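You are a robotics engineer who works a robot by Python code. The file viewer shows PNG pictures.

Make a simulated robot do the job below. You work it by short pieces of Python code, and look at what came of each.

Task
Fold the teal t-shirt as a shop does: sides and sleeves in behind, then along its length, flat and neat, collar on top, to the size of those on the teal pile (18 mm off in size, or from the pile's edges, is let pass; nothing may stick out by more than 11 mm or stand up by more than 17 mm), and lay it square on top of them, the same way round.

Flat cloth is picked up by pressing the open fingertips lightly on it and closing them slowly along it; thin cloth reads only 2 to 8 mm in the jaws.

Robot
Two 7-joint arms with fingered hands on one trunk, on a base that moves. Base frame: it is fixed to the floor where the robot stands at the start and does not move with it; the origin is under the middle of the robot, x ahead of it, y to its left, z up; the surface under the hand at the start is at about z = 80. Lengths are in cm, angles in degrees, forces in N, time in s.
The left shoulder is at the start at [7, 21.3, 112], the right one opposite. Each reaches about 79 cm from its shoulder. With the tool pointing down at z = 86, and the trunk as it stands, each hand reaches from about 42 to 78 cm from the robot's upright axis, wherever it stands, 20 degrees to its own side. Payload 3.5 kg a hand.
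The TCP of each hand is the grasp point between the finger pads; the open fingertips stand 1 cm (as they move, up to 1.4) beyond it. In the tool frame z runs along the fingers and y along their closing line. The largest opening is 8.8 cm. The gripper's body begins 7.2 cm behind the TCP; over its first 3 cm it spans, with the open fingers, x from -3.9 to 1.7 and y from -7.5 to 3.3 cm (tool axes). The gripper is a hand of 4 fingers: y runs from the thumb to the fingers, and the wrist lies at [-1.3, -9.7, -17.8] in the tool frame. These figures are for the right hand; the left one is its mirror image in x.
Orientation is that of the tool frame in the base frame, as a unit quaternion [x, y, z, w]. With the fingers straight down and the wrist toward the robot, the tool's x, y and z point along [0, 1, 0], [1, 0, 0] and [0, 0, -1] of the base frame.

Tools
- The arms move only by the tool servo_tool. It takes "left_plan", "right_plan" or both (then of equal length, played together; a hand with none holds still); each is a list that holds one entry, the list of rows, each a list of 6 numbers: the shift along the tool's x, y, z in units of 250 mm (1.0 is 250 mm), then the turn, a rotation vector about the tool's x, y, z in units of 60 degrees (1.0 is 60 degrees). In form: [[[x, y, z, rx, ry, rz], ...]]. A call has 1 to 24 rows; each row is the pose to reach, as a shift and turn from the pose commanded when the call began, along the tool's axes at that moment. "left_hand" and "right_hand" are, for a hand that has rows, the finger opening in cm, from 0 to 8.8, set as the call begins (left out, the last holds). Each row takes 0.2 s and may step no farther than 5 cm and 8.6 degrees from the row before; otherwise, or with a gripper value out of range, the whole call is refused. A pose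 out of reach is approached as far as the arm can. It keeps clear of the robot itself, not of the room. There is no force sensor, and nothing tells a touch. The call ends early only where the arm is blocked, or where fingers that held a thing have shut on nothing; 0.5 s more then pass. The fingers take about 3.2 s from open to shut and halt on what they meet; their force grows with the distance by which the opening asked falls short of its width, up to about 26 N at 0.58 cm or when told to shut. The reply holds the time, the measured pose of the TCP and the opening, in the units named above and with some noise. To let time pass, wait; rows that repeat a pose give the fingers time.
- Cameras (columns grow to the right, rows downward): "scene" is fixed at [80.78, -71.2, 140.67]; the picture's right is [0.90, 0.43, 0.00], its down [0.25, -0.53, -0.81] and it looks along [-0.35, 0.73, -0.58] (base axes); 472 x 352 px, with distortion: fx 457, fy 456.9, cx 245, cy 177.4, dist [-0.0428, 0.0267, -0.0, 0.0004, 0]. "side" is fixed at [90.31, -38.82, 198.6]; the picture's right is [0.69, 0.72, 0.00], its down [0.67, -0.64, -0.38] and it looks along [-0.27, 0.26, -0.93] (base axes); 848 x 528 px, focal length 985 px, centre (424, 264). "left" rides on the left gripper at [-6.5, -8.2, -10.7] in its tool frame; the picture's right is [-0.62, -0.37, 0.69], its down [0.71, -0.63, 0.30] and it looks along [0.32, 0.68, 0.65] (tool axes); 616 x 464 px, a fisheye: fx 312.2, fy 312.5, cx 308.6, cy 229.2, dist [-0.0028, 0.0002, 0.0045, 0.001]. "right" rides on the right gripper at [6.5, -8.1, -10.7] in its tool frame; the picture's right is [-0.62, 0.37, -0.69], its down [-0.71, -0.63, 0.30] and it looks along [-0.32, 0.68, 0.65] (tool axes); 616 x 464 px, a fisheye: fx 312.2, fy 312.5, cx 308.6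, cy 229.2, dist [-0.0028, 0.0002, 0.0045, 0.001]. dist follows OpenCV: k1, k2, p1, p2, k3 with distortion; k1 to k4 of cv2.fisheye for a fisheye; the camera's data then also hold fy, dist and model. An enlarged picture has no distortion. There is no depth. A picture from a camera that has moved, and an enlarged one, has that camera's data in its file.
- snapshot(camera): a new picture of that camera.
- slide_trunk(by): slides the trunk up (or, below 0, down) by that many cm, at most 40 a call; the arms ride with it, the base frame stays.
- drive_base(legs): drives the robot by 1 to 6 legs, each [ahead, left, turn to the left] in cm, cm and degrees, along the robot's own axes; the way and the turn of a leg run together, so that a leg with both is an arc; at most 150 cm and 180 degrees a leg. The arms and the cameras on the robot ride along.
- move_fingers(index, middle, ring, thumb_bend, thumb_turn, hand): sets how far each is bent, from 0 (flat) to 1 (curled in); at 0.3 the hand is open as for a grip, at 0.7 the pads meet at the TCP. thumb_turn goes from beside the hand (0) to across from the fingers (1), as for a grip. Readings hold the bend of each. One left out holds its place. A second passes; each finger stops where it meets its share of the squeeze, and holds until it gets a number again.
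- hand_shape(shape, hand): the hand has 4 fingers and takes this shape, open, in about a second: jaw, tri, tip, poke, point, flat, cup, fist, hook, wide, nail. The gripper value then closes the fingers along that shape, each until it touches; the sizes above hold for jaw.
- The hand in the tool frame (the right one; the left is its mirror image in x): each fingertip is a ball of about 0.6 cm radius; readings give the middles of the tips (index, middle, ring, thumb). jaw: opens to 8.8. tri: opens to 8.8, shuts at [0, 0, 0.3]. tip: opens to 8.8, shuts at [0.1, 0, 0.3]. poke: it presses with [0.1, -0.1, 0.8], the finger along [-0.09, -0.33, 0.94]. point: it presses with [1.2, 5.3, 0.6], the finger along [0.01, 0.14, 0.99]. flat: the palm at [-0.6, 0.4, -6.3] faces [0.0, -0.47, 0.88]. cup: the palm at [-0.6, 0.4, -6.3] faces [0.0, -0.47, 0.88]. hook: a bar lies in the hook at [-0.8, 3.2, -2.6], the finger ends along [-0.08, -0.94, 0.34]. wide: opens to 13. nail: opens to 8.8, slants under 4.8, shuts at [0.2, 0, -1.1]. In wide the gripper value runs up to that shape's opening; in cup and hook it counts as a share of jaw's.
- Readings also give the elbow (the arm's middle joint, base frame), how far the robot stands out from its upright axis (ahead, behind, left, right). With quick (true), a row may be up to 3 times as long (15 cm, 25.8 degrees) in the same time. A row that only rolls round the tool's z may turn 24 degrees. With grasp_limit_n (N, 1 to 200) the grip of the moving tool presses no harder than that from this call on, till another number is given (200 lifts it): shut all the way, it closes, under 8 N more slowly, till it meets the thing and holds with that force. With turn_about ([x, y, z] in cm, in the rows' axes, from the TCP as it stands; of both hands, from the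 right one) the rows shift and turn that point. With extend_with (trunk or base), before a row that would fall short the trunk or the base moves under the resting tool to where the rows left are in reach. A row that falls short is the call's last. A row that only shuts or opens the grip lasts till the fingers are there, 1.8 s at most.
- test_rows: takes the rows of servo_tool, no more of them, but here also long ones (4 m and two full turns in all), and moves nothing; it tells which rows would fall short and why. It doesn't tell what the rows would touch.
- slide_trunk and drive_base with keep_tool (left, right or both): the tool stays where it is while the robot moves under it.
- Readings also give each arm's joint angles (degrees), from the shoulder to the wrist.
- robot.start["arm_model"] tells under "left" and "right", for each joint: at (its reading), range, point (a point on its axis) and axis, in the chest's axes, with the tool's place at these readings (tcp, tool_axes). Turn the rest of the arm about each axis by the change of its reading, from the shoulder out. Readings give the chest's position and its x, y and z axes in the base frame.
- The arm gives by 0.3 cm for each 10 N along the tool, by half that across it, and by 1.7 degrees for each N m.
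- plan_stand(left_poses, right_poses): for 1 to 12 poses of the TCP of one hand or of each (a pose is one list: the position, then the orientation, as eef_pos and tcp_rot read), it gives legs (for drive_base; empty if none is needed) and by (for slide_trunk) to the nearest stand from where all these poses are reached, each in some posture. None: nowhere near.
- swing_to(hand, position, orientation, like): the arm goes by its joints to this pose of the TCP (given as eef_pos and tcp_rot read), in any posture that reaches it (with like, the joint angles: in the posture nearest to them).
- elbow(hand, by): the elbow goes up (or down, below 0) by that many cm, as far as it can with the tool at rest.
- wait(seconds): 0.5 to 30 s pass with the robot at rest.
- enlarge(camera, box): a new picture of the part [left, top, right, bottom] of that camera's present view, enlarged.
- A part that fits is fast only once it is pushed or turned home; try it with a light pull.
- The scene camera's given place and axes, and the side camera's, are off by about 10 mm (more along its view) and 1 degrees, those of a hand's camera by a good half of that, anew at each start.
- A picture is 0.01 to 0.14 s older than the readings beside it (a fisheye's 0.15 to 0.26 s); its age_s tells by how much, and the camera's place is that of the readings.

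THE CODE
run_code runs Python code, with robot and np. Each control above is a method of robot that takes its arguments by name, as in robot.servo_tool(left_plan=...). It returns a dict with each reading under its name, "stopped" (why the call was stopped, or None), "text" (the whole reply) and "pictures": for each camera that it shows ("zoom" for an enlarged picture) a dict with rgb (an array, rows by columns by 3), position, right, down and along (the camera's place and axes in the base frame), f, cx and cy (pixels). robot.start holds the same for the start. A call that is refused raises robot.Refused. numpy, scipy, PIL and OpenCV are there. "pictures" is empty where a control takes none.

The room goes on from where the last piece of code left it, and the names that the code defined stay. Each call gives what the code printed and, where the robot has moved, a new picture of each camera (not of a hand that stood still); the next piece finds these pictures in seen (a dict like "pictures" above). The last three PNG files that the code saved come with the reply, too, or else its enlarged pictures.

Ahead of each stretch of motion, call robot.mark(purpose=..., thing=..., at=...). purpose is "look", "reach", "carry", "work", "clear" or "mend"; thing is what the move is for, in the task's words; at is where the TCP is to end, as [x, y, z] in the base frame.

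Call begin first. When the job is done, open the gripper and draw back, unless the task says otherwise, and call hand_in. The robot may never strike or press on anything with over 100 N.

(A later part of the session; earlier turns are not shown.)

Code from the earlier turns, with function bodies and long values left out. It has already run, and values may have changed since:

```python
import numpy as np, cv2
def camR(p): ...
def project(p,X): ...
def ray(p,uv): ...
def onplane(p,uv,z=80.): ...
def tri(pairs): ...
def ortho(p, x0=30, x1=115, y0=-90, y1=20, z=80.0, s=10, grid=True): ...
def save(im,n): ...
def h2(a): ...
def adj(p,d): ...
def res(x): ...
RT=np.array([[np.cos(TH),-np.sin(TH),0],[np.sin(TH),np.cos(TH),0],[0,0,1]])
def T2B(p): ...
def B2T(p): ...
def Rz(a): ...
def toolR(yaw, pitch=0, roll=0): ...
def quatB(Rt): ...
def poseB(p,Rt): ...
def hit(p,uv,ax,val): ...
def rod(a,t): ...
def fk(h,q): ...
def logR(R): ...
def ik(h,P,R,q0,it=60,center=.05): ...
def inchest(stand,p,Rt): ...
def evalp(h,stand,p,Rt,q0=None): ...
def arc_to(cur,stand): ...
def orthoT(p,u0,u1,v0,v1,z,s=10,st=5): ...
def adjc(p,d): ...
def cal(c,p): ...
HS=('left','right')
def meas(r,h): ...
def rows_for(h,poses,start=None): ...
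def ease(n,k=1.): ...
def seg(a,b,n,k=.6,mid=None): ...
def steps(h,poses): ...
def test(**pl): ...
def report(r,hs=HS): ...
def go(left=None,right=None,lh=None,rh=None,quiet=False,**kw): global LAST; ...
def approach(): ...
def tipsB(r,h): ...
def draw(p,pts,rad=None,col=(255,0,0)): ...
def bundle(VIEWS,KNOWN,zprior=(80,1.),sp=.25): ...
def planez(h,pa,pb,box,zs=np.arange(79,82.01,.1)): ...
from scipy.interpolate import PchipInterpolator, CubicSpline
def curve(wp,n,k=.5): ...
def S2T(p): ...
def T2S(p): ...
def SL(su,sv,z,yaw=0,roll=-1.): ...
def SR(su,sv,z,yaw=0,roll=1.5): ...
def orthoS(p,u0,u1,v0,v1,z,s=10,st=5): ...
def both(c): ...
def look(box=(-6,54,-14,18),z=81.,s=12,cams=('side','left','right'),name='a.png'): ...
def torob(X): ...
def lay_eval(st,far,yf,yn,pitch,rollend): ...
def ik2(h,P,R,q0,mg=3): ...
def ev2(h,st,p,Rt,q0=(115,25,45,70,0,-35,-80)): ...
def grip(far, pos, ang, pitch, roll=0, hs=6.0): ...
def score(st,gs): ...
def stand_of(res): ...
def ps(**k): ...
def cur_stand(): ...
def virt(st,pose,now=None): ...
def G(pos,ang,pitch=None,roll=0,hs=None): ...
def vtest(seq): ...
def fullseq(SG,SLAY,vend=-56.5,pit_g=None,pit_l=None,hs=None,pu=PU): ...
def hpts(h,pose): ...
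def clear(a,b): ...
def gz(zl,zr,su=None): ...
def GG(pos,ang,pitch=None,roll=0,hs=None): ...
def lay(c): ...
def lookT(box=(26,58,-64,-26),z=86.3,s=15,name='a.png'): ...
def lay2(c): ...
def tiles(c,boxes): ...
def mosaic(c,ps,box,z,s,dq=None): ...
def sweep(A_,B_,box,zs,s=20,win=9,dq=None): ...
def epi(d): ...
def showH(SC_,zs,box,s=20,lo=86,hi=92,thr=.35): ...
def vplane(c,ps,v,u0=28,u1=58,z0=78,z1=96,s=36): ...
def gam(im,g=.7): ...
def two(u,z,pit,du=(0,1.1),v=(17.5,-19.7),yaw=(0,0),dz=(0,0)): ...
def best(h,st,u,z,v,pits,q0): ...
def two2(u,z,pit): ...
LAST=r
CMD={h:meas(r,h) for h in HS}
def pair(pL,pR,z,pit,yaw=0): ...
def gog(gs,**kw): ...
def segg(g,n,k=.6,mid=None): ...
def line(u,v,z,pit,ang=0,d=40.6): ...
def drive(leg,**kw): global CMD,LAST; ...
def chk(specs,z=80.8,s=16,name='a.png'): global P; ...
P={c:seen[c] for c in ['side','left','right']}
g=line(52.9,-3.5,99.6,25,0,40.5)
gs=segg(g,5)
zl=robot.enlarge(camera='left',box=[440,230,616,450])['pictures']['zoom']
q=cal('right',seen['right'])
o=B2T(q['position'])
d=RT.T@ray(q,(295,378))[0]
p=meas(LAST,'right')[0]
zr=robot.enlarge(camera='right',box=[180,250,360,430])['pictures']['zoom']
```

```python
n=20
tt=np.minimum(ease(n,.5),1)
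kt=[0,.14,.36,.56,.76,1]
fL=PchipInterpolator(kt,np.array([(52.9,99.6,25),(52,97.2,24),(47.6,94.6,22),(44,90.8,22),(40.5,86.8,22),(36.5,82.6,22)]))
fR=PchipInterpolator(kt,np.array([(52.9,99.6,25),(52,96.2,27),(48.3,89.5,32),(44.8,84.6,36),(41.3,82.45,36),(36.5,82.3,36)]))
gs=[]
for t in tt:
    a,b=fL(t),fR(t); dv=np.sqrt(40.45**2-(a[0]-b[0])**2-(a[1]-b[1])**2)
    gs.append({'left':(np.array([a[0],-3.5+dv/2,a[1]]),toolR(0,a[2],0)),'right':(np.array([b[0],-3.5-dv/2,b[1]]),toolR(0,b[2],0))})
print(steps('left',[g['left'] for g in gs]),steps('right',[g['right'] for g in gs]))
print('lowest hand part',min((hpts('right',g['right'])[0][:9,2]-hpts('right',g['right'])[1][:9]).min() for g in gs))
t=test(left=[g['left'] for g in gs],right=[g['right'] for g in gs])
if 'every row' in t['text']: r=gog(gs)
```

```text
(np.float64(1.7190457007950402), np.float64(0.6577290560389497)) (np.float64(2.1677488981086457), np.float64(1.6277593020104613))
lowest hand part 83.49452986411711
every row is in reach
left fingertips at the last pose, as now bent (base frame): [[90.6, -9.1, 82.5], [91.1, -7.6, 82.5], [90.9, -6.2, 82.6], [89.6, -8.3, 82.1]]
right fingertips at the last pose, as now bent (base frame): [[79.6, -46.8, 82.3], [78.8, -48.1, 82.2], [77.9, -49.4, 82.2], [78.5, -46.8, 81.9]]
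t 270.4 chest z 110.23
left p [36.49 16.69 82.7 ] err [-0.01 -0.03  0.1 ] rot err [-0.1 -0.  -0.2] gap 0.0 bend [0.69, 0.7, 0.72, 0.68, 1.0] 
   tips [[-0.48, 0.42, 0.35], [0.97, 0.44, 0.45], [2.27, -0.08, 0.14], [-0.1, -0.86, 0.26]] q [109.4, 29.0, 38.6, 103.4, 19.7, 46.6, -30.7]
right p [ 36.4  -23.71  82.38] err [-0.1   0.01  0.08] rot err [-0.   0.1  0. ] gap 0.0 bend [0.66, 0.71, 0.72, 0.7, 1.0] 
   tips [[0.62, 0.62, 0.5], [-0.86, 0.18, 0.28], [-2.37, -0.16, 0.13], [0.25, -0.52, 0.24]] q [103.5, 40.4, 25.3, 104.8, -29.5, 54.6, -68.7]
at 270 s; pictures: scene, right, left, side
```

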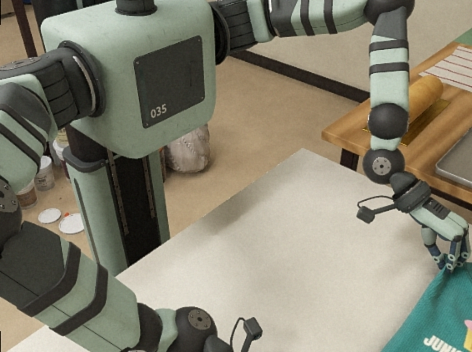

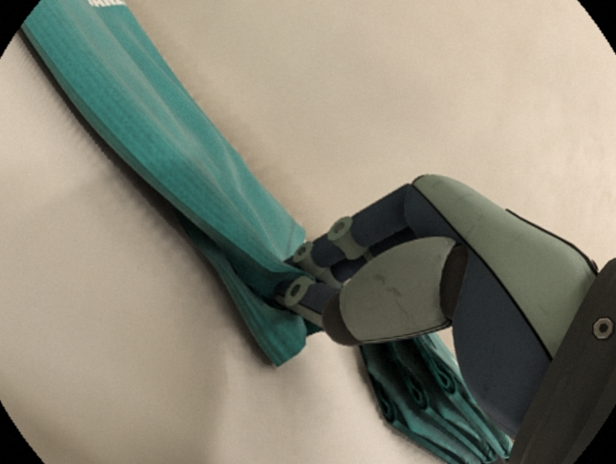

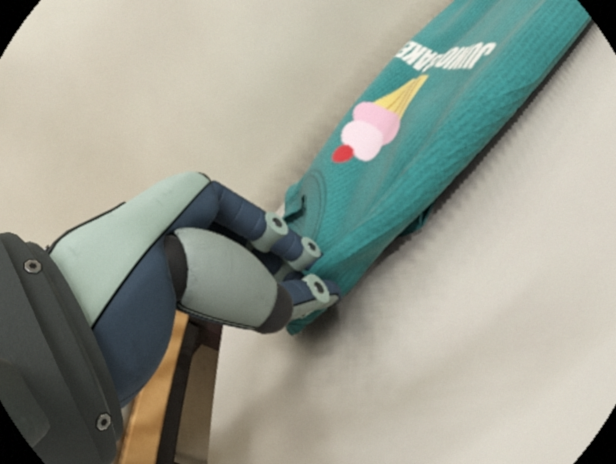

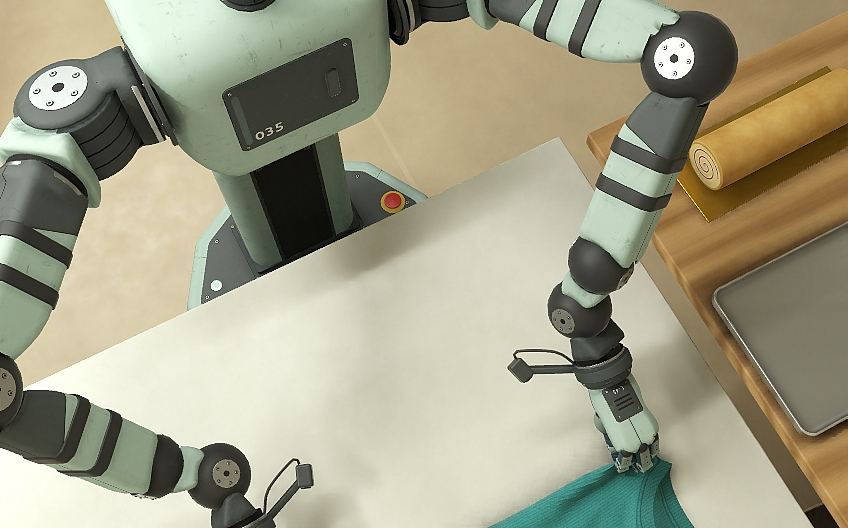

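```python
zr=robot.enlarge(camera='right',box=[140,170,360,390])['pictures']['zoom']; save(gam(zr['rgb']),'a.png')
zl=robot.enlarge(camera='left',box=[270,130,490,350])['pictures']['zoom']; save(gam(zl['rgb']),'b.png')
P={c:seen[c] for c in ['side','left','right']}
save(np.vstack([orthoT(cal(c,P[c]),28,46,-32,26,80.6,14) for c in ['side','left','right']]),'c.png')
print(B2T(cal('right',seen['right'])['position']).round(1))
```

```text
[ 23.9 -17.4  86.4]
at 270 s; pictures: a.png, b.png, c.png
```

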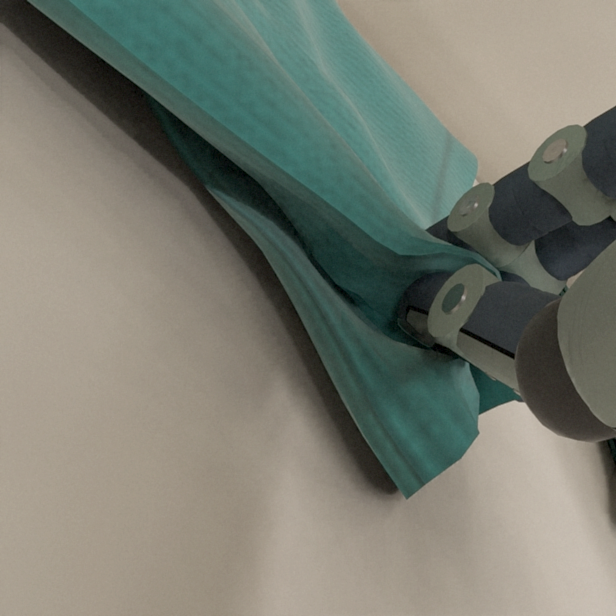

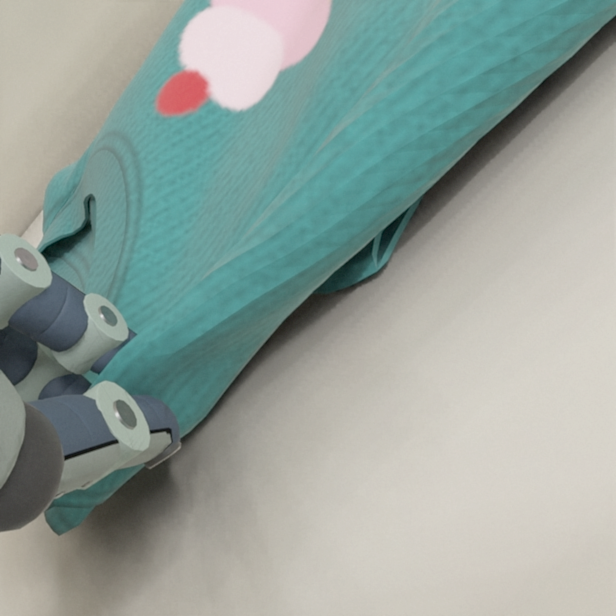

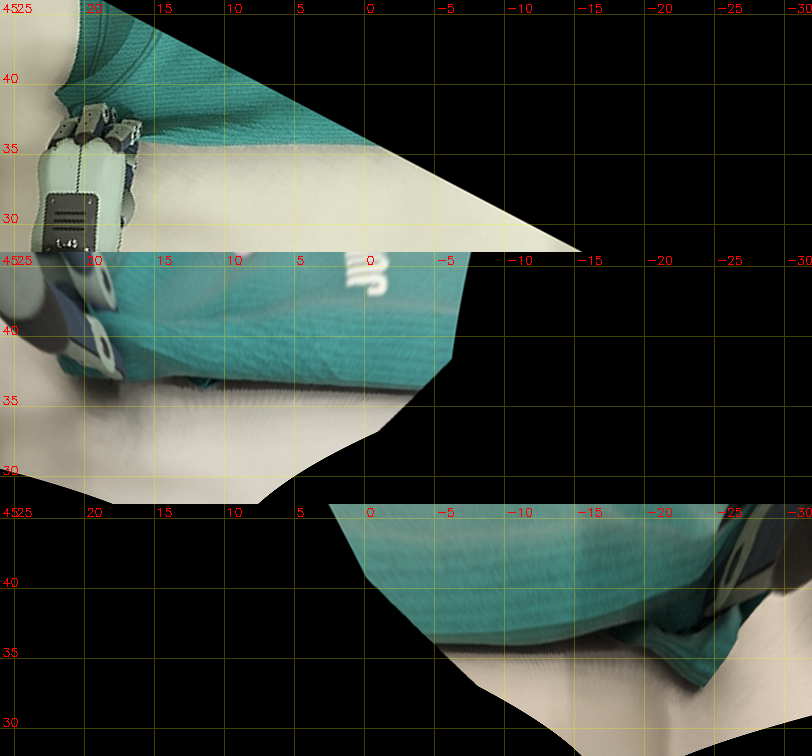

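```python
robot.mark(purpose='mend',thing='teal t-shirt hem corner',at=[float(x) for x in T2B([35.8,-23.6,81.3])])
a=(np.array([36.3,-23.6,82.7]),toolR(0,8,0))
r=go(right=seg(CMD['right'],a,6),quiet=True)
b=(np.array([36,-23.6,85.6]),toolR(0,1,0))
r=go(right=[a,a]+seg(a,b,5),rh=4.0)
chk((('right',(24,58,-30,0)),),z=80.9,s=20)
```

```text
t 274.7 chest z 110.23
right p [ 35.89 -23.56  85.65] err [-0.11  0.04  0.05] rot err [-0.1 -0.1  0. ] gap 4.01 bend [0.52, 0.51, 0.52, 0.52, 1.0] 
   tips [[0.45, 2.64, 0.27], [-1.02, 2.64, 0.47], [-2.29, 2.69, -0.04], [-0.02, -2.69, 0.23]] q [116.1, 37.3, 45.2, 94.2, 38.5, 13.1, -35.1]
at 275 s; pictures: scene, right, side, a.png
```

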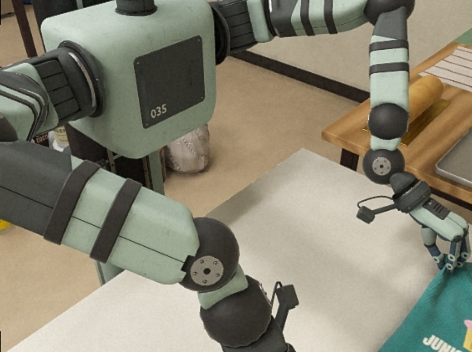

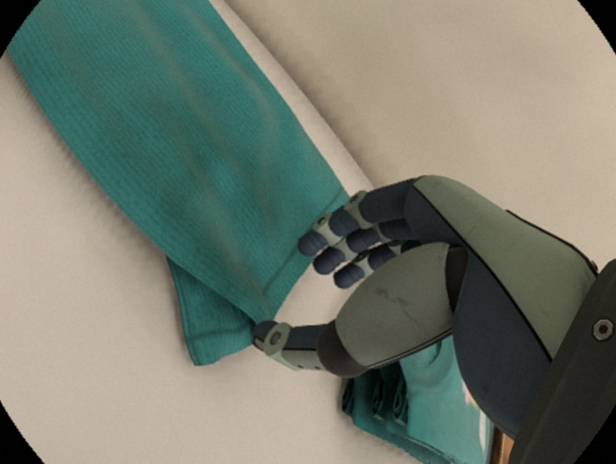

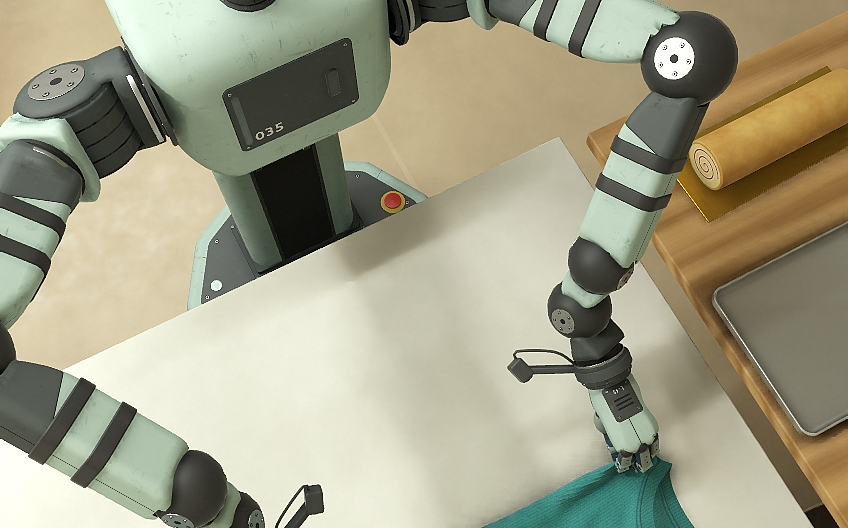

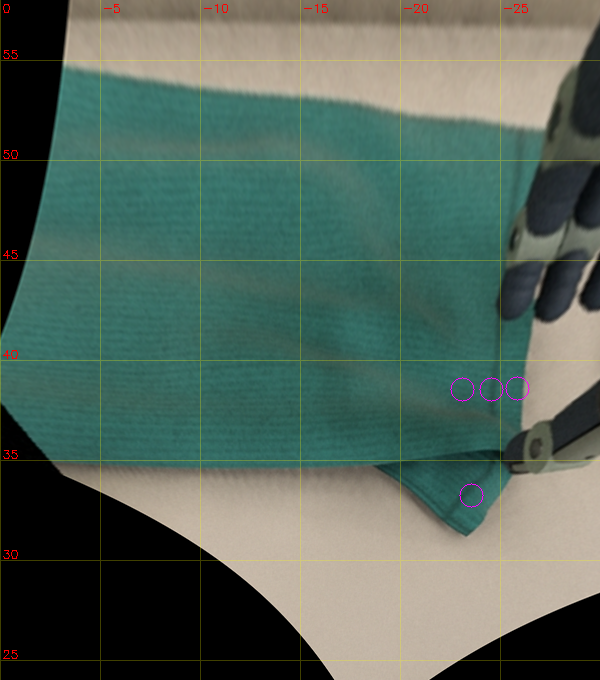

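```python
zr=robot.enlarge(camera='right',box=[150,160,370,380])['pictures']['zoom']; save(gam(zr['rgb']),'a.png')
zr2=robot.enlarge(camera='right',box=[0,0,360,300])['pictures']['zoom']; save(gam(zr2['rgb']),'b.png')
save(robot.snapshot(camera='left')['pictures']['left']['rgb'],'c.png')
```

```text
at 275 s; pictures: a.png, b.png, c.png
```

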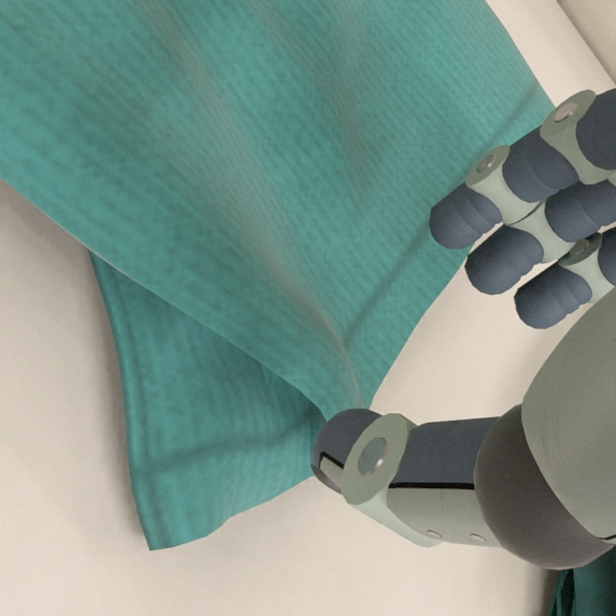

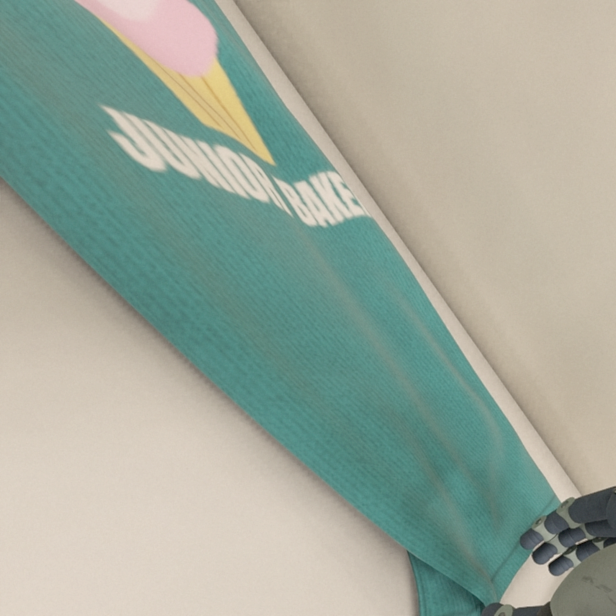

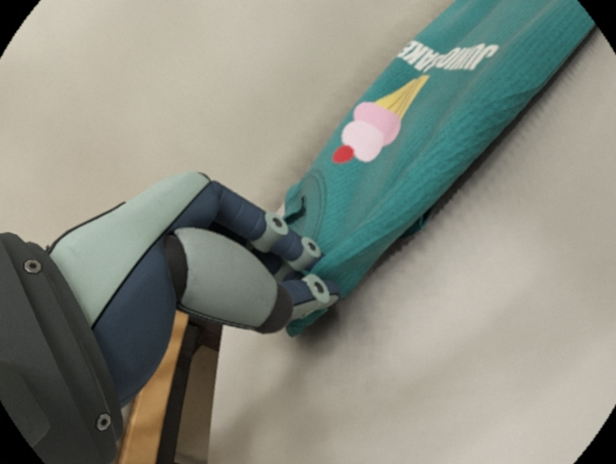

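```python
Rp=toolR(0,24,0); off=Rp@np.array([0,-2.66,.24])
a=(np.array([33.0,-23.6,81.08])-off,Rp)
r=go(right=seg(CMD['right'],a,6,mid=[35.4,-23.6,85.3]),quiet=True); print((meas(r,'right')[0]-a[0]).round(2))
b=(a[0]+[-5.2,-1.8,0],Rp)
r=go(right=seg(a,b,8),quiet=True); print((meas(r,'right')[0]-b[0]).round(2))
c=(np.array([35.2,-23.6,85.4]),toolR(0,1,0))
r=go(right=seg(b,c,7,mid=b[0]+[0,0,4]))
chk((('right',(22,58,-30,0)),),z=80.8,s=20)
```

```text
[-0.15  0.05  0.24]
[-0.02  0.09  0.3 ]
t 280.7 chest z 110.09
right p [ 35.1  -23.55  85.49] err [-0.1   0.05  0.09] rot err [-0.   0.2  0. ] gap 4.07 bend [0.52, 0.51, 0.52, 0.52, 1.0] 
   tips [[0.45, 2.64, 0.27], [-1.02, 2.64, 0.47], [-2.29, 2.69, -0.04], [-0.01, -2.72, 0.28]] q [118.1, 37.1, 42.4, 96.4, 37.2, 13.1, -33.4]
at 281 s; pictures: scene, right, side, a.png
```

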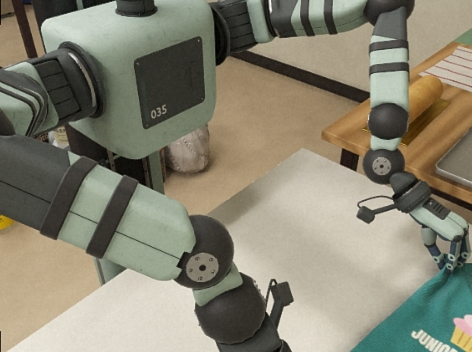

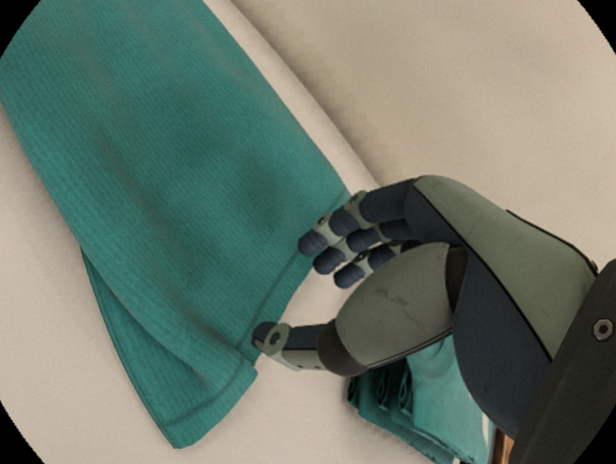

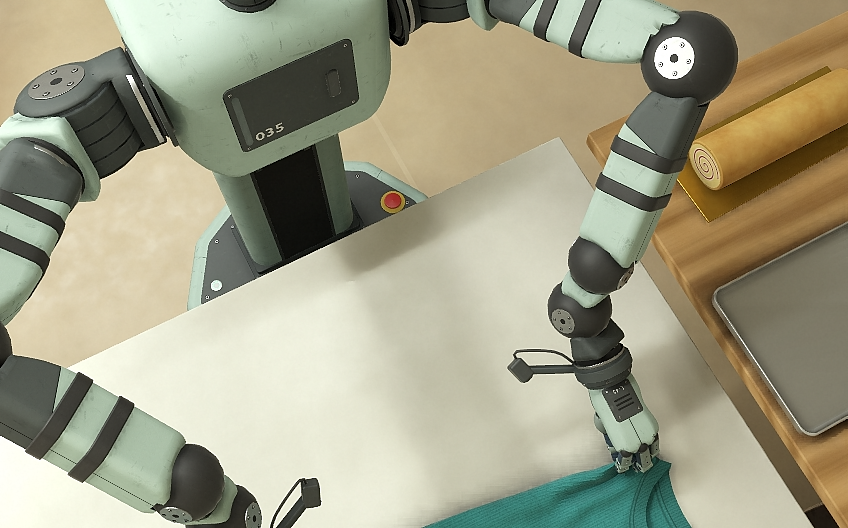

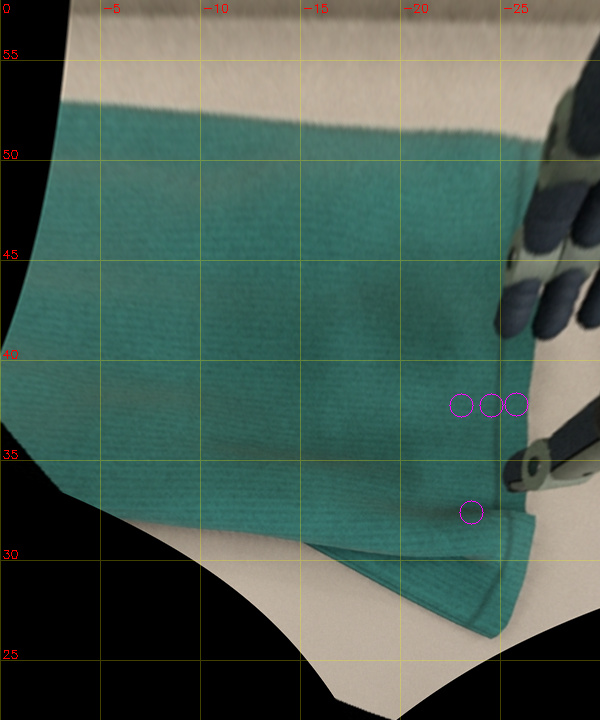

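```python
print({h:CMD[h][0].round(1) for h in HS},LAST['t'],LAST['left_finger_gap'],LAST['right_finger_gap'])
zr=robot.enlarge(camera='right',box=[90,260,300,460])['pictures']['zoom']; save(gam(zr['rgb']),'a.png')
save(robot.snapshot(camera='left')['pictures']['left']['rgb'],'b.png')
print(B2T(cal('right',zr)['position']).round(1))
```

```text
{'left': array([36.5, 16.7, 82.6]), 'right': array([ 35.2, -23.6,  85.4])} 280.7 0.0 4.07
[ 27.1 -17.3  95.9]
at 281 s; pictures: a.png, b.png
```

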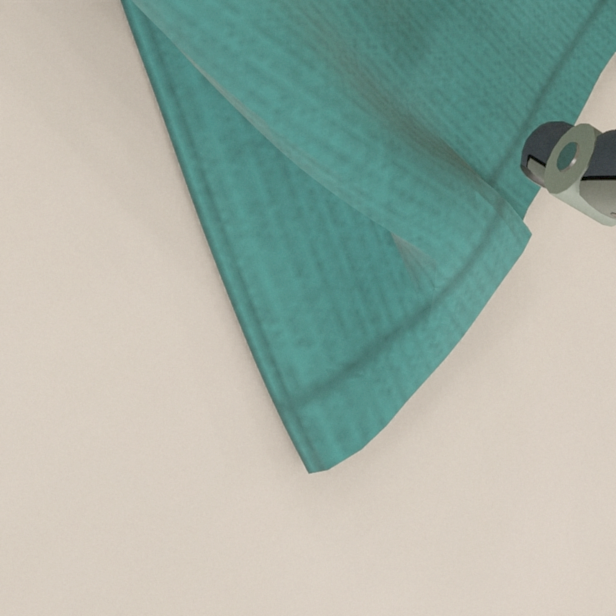

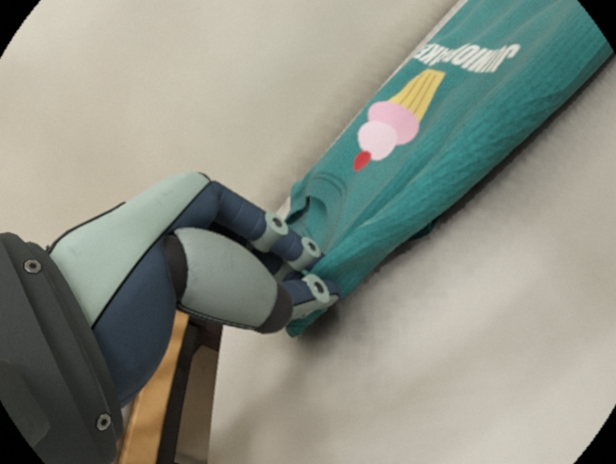

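```python
a=(np.array([34.15,-23.85,81.3]),toolR(0,1,0))
robot.mark(purpose='mend',thing='teal t-shirt hem corner',at=[float(x) for x in T2B(a[0])])
r=go(right=seg(CMD['right'],a,6))
r=go(right=[a]*3,rh=2.2,quiet=True)
r=go(right=[a]*6,rh=0)
```

```text
t 282.8 chest z 110.1
right p [ 34.09 -23.83  81.61] err [-0.06  0.02  0.31] rot err [ 0.1 -0.1  0. ] gap 4.07 bend [0.52, 0.51, 0.52, 0.51, 1.0] 
   tips [[0.45, 2.64, 0.27], [-1.02, 2.64, 0.47], [-2.29, 2.69, -0.04], [-0.01, -2.72, 0.28]] q [113.6, 37.6, 40.4, 97.2, 32.4, 17.7, -34.3]
t 286.7 chest z 110.09
right p [ 34.07 -23.89  81.51] err [-0.08 -0.04  0.21] rot err [ 0.2 -0.1  0. ] gap 0.0 bend [0.7, 0.71, 0.72, 0.68, 1.0] 
   tips [[0.66, 0.45, 0.38], [-0.46, 0.25, 0.25], [-2.22, -0.12, 0.0], [0.02, -0.68, 0.15]] q [113.6, 37.7, 40.4, 97.4, 32.4, 17.9, -34.3]
at 287 s; pictures: scene, right, side
```

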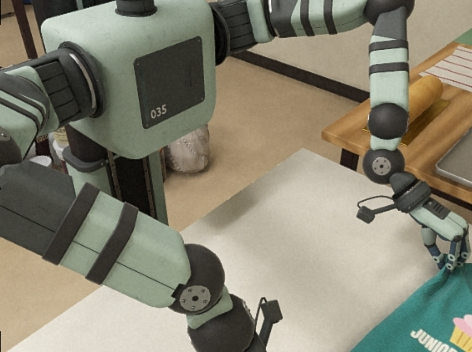

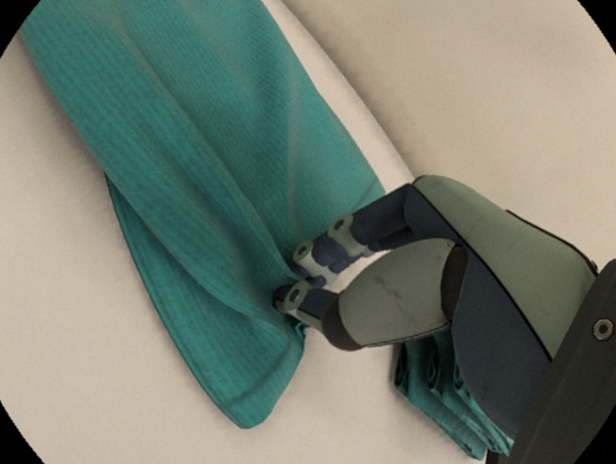

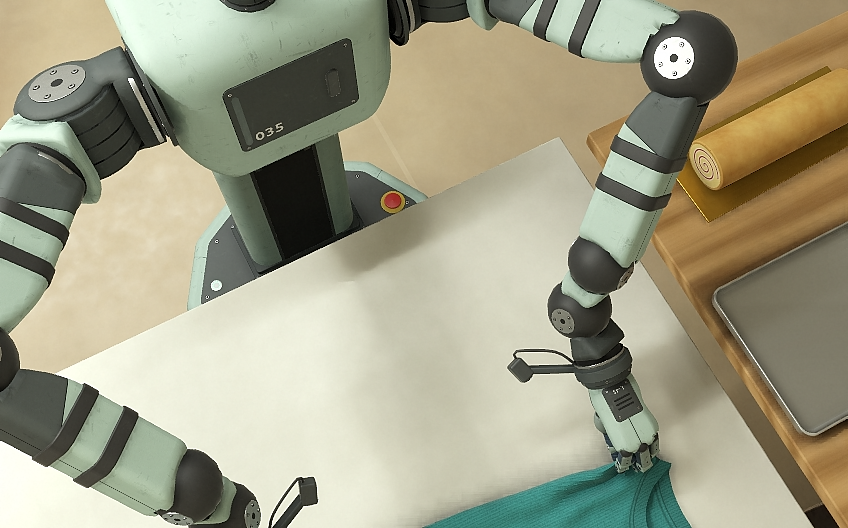

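```python
def duo(a,b,d=40.7,vL=None,vc=-3.55):
    dv=np.sqrt(d**2-(a[0]-b[0])**2-(a[1]-b[1])**2)
    return {'left':(np.array([a[0],vc+dv/2,a[1]]),toolR(0,a[2],0)),'right':(np.array([b[0],vc-dv/2,b[1]]),toolR(0,b[2],0))}
def duopath(kt,KL,KR,n,k=.5,**kw):
    fL=PchipInterpolator(kt,np.array(KL,float)); fR=PchipInterpolator(kt,np.array(KR,float))
    return [duo(fL(t),fR(t),**kw) for t in np.minimum(ease(n,k),1)]
def runp(gs,**kw):
    print(np.round(steps('left',[g['left'] for g in gs]),1),np.round(steps('right',[g['right'] for g in gs]),1))
    t=robot.test_rows(**{h+'_plan':[rows_for(h,[g[h] for g in gs])] for h in HS})
    if 'every row' in t['text']: return gog(gs,**kw)
    print(t['text'])
gs=duopath([0,.2,.55,.8,1],[(36.5,82.6,22),(37.8,87,22),(42.5,94.2,22),(47.8,98,23),(52.9,99.6,25)],[(34.15,81.3,1),(36.3,86.3,6),(42,94,15),(47.6,98,21),(52.9,99.6,25)],16,.6)
robot.mark(purpose='mend',thing='teal t-shirt',at=[float(x) for x in T2B([35.5,-23.9,82.5])])
r=runp(gs)
zr=robot.enlarge(camera='right',box=[0,130,340,464])['pictures']['zoom']; save(gam(zr['rgb']),'a.png')
zl=robot.enlarge(camera='left',box=[440,230,616,450])['pictures']['zoom']; save(gam(zl['rgb']),'b.png')
P={c:robot.snapshot(camera=c)['pictures'][c] for c in ['side','left','right']}
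save(np.vstack([orthoT(cal(c,P[c]),30,58,-32,26,80.9,12) for c in ['side','left','right']]),'c.png')
```

```text
[2.1 0.5] [2.3 2.1]
t 291.3 chest z 110.2
left p [52.84 16.69 99.84] err [-0.06 -0.11  0.24] rot err [-0.1 -0.3 -0.2] gap 0.0 bend [0.69, 0.7, 0.72, 0.68, 1.0] 
   tips [[-0.48, 0.42, 0.35], [0.97, 0.44, 0.45], [2.27, -0.08, 0.14], [-0.1, -0.86, 0.26]] q [113.9, 15.3, 46.3, 58.1, 26.8, 9.0, -37.1]
right p [ 52.83 -23.9   99.74] err [-0.07 -0.    0.14] rot err [-0.2 -0.1  0. ] gap 0.0 bend [0.7, 0.71, 0.72, 0.68, 1.0] 
   tips [[0.46, 0.43, 0.34], [-0.54, 0.18, 0.35], [-2.22, -0.12, 0.0], [0.02, -0.68, 0.15]] q [114.0, 24.6, 46.6, 59.5, 23.5, 6.9, -44.4]
at 292 s; pictures: scene, right, left, side, a.png, b.png, c.png
```

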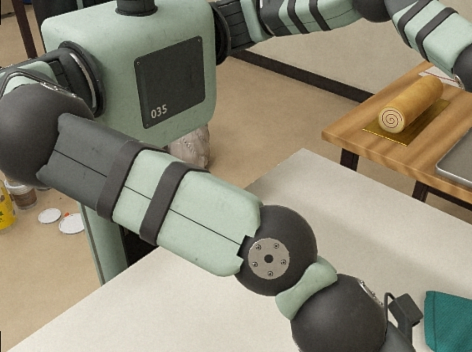

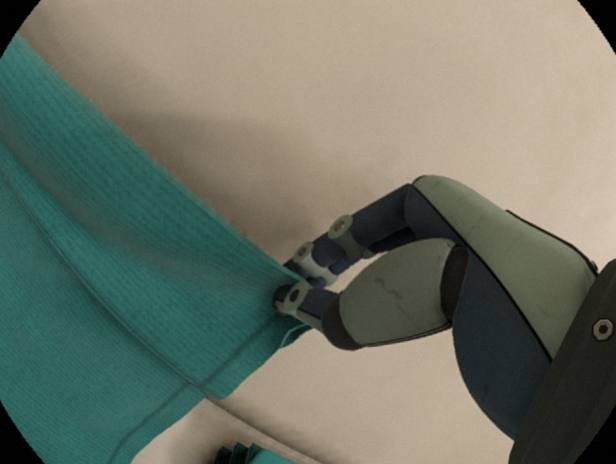

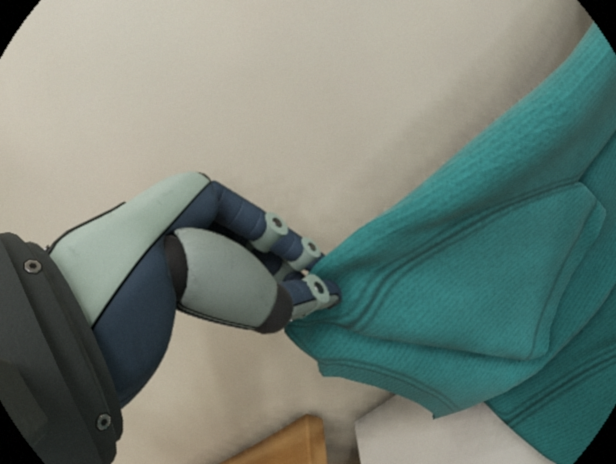

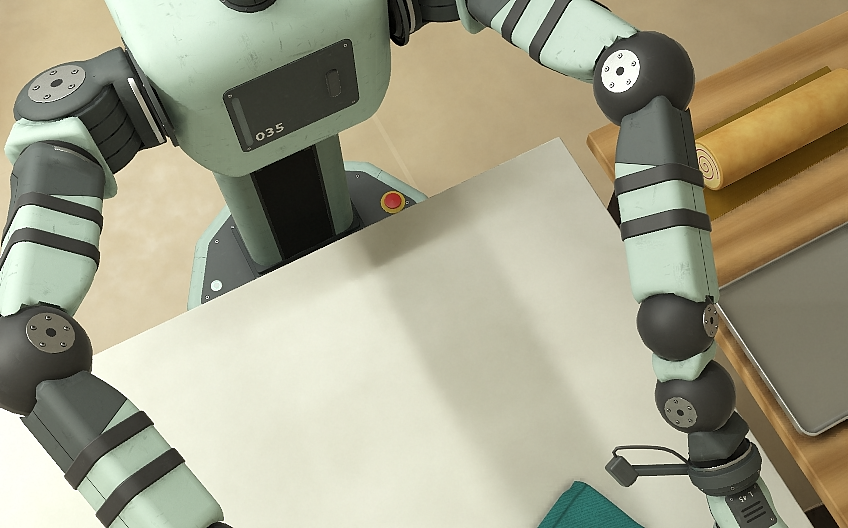

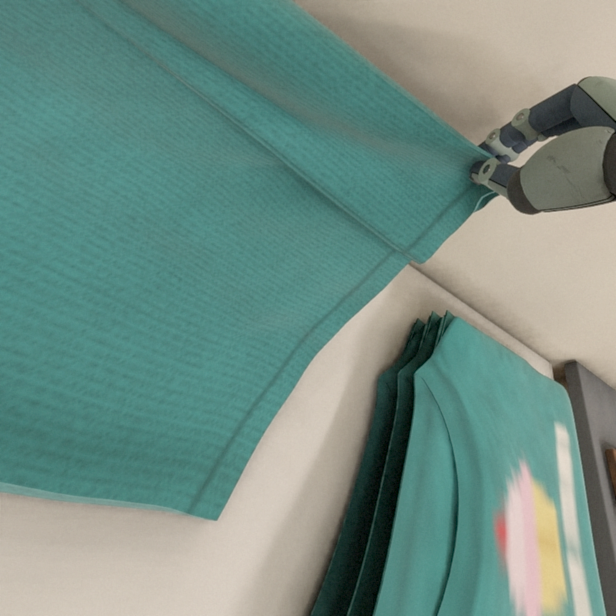

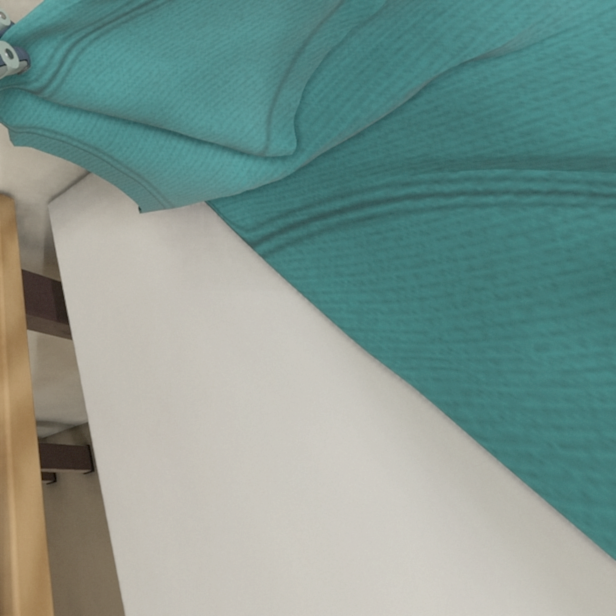

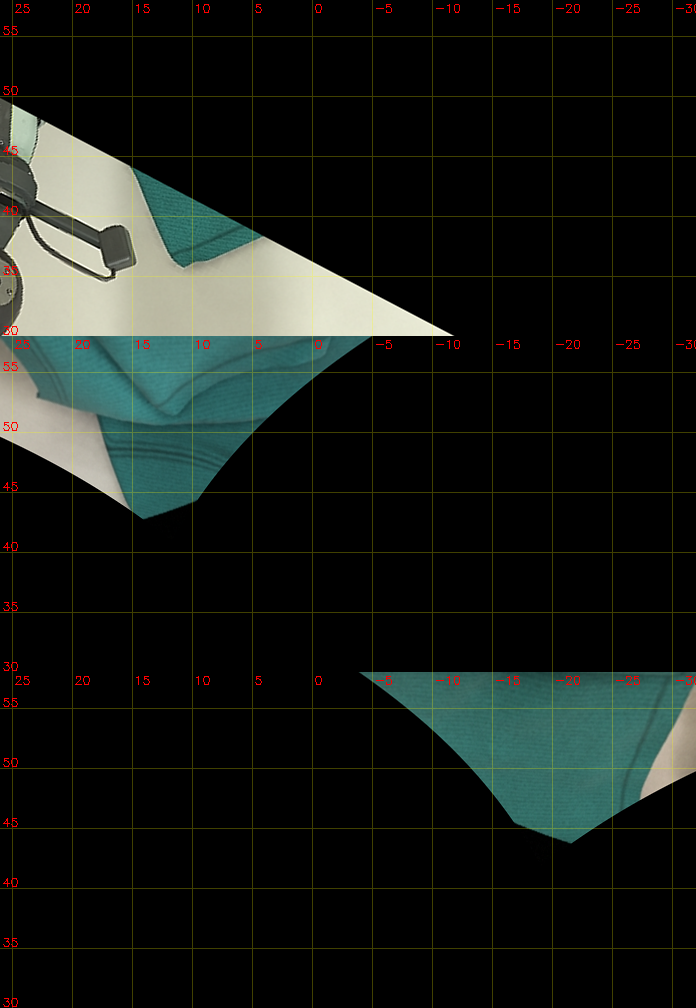

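```python
q=cal('right',zr)
for a in ((218,519),(100,501),(2,484)): print(a,B2T(onplane(q,a,80.7)[0]).round(1))
o=B2T(q['position']); d=RT.T@ray(q,(421,263))[0]; p=meas(LAST,'right')[0]
for t in np.arange(15,21,1.): X=o+d*t; print(t,(X-p).round(1))
q=cal('left',zl)
for a in ((258,250),(420,192),(612,190)): print(a,B2T(onplane(q,a,80.9)[0]).round(1))
zr3=robot.enlarge(camera='right',box=[0,250,200,464])['pictures']['zoom']; save(orthoT(cal('right',zr3),30,56,-30,0,80.7,20),'a.png')
zl3=robot.enlarge(camera='left',box=[476,300,616,464])['pictures']['zoom']; save(orthoT(cal('left',zl3),30,56,-8,22,80.9,20),'b.png')
```

```text
(218, 519) [ 42.2 -27.2  80.7]
(100, 501) [ 42.2 -22.2  80.7]
(2, 484) [ 42.3 -18.9  80.7]
15.0 [-4.1 -0.8 -4.8]
16.0 [-3.6 -1.2 -5.5]
17.0 [-3.1 -1.7 -6.2]
18.0 [-2.6 -2.2 -7. ]
19.0 [-2.1 -2.7 -7.7]
20.0 [-1.6 -3.1 -8.4]
(258, 250) [48.3 16.8 80.9]
(420, 192) [47.7  8.8 80.9]
(612, 190) [45.7  4.6 80.9]
at 292 s; pictures: a.png, b.png
```

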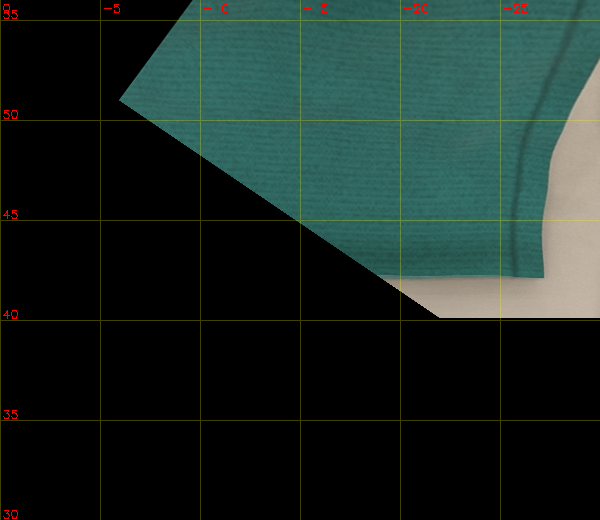

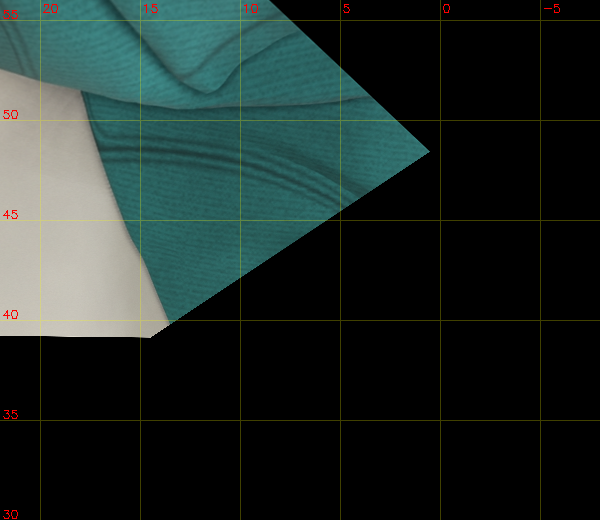

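```python
g=duo((52.9,100.4,24),(53.0,102.2,22))
r=runp(segg(g,5))
def farflap():
    zr3=robot.enlarge(camera='right',box=[0,250,200,464])['pictures']['zoom']
    zl3=robot.enlarge(camera='left',box=[476,300,616,464])['pictures']['zoom']
    zs3=robot.snapshot(camera='side')['pictures']['side']
    save(np.hstack([orthoT(cal('side',zs3),32,56,0,20,80.9,18),orthoT(cal('left',zl3),32,56,-4,20,80.9,18),orthoT(cal('right',zr3),32,56,-30,-4,80.7,18)]),'a.png')
farflap()
```

```text
[0.2 0.3] [0.7 0.8]
t 294.0 chest z 110.2
left p [ 52.76  16.71 100.6 ] err [-0.14 -0.07  0.2 ] rot err [-0.1 -0.5 -0.2] gap 0.0 bend [0.69, 0.7, 0.72, 0.68, 1.0] 
   tips [[-0.48, 0.42, 0.35], [0.97, 0.44, 0.45], [2.27, -0.08, 0.14], [-0.1, -0.86, 0.26]] q [114.8, 14.9, 46.4, 57.4, 28.1, 7.3, -37.0]
right p [ 52.87 -23.85 102.31] err [-0.13  0.03  0.11] rot err [ 0.2 -0.1  0. ] gap 0.0 bend [0.7, 0.71, 0.72, 0.68, 1.0] 
   tips [[0.46, 0.43, 0.34], [-0.54, 0.18, 0.35], [-2.22, -0.12, 0.0], [0.02, -0.68, 0.15]] q [116.1, 21.9, 46.8, 53.9, 28.0, -0.7, -44.2]
at 294 s; pictures: scene, right, left, side, a.png
```

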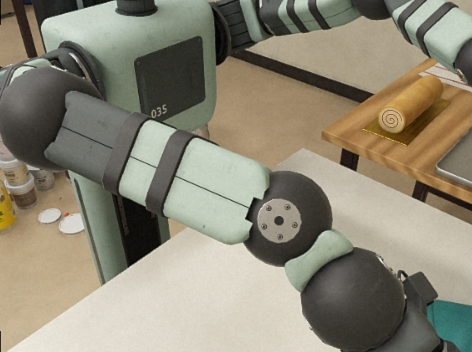

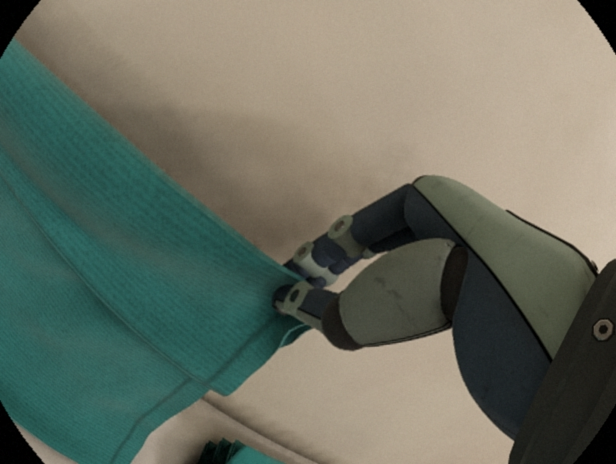

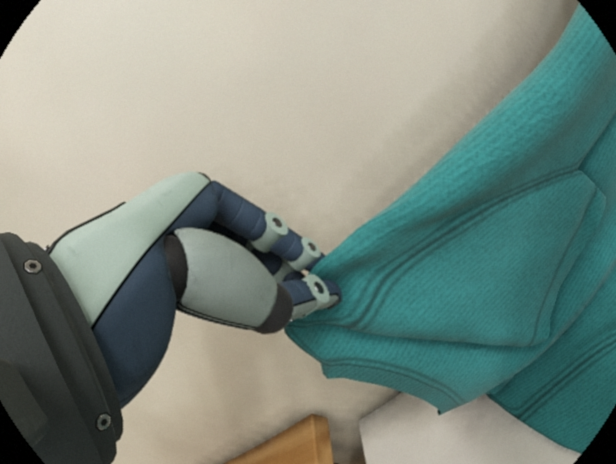

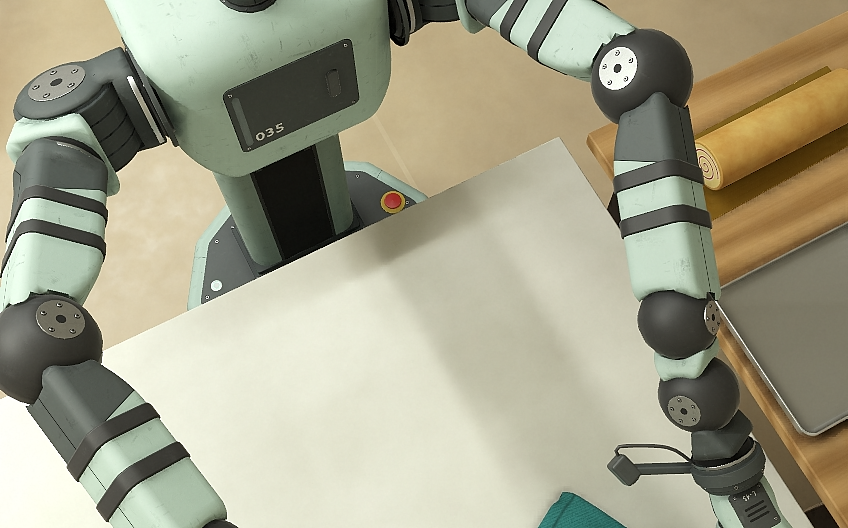

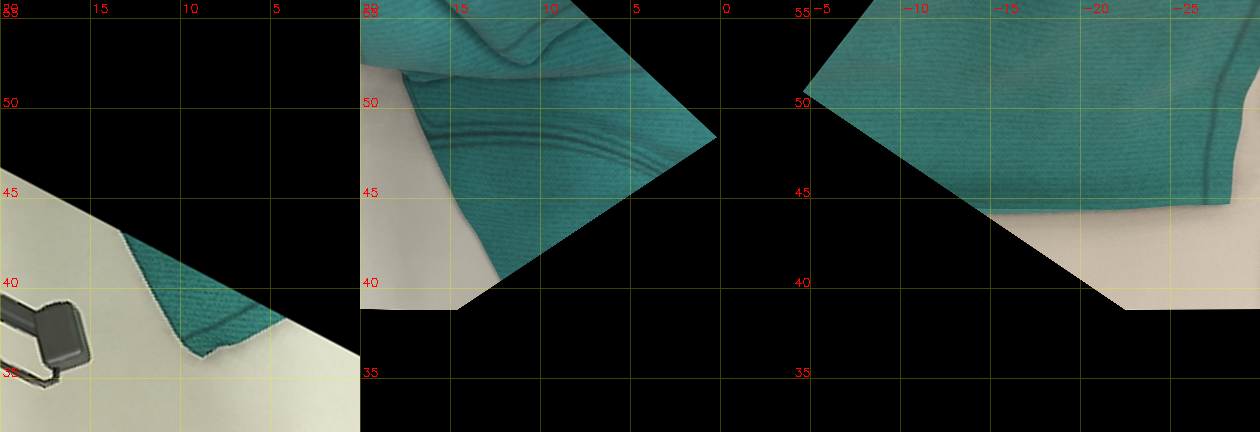

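```python
g=duo((52.9,101.3,24),(53.0,103.0,23))
gs=segg(g,2,.3)
n=21; kt=[0,.2,.42,.62,.8,1]
fL=PchipInterpolator(kt,np.array([(52.9,101.3,24),(52.3,97.6,24),(47.7,94.2,23),(44,90.4,22),(40.3,86.6,22),(35.9,82.6,22)]))
fR=PchipInterpolator(kt,np.array([(53,103.0,23),(52.3,97.4,25),(48,92,28),(44.2,87.4,28),(40,84.4,27),(35.3,82.45,24)]))
for t in np.minimum(ease(n,.5),1): gs.append(duo(fL(t),fR(t),vc=-3.55-1.35*min(1,t/.35)))
r=runp(gs)
zr=robot.enlarge(camera='right',box=[100,130,360,390])['pictures']['zoom']; save(gam(zr['rgb']),'a.png')
P={c:robot.snapshot(camera=c)['pictures'][c] for c in ['side','left','right']}
save(np.vstack([orthoT(cal(c,P[c]),28,46,-32,26,80.6,14) for c in ['side','left','right']]),'c.png')
```

```text
[1.7 0.4] [2. 1.]
t 300.2 chest z 110.06
left p [35.88 15.35 82.72] err [-0.02 -0.1   0.12] rot err [ 0.   0.  -0.2] gap 0.0 bend [0.69, 0.7, 0.72, 0.68, 1.0] 
   tips [[-0.48, 0.42, 0.35], [0.97, 0.44, 0.45], [2.27, -0.08, 0.14], [-0.1, -0.86, 0.26]] q [109.2, 27.5, 40.4, 104.5, 23.3, 48.1, -27.8]
right p [ 35.22 -25.27  82.51] err [-0.08 -0.03  0.06] rot err [ 0.  -0.1  0. ] gap 0.0 bend [0.7, 0.71, 0.72, 0.68, 1.0] 
   tips [[0.46, 0.43, 0.34], [-0.54, 0.18, 0.35], [-2.22, -0.12, 0.0], [0.02, -0.68, 0.15]] q [110.2, 46.8, 33.4, 107.5, 1.3, 44.5, -54.0]
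at 300 s; pictures: scene, right, left, side, a.png, c.png
```

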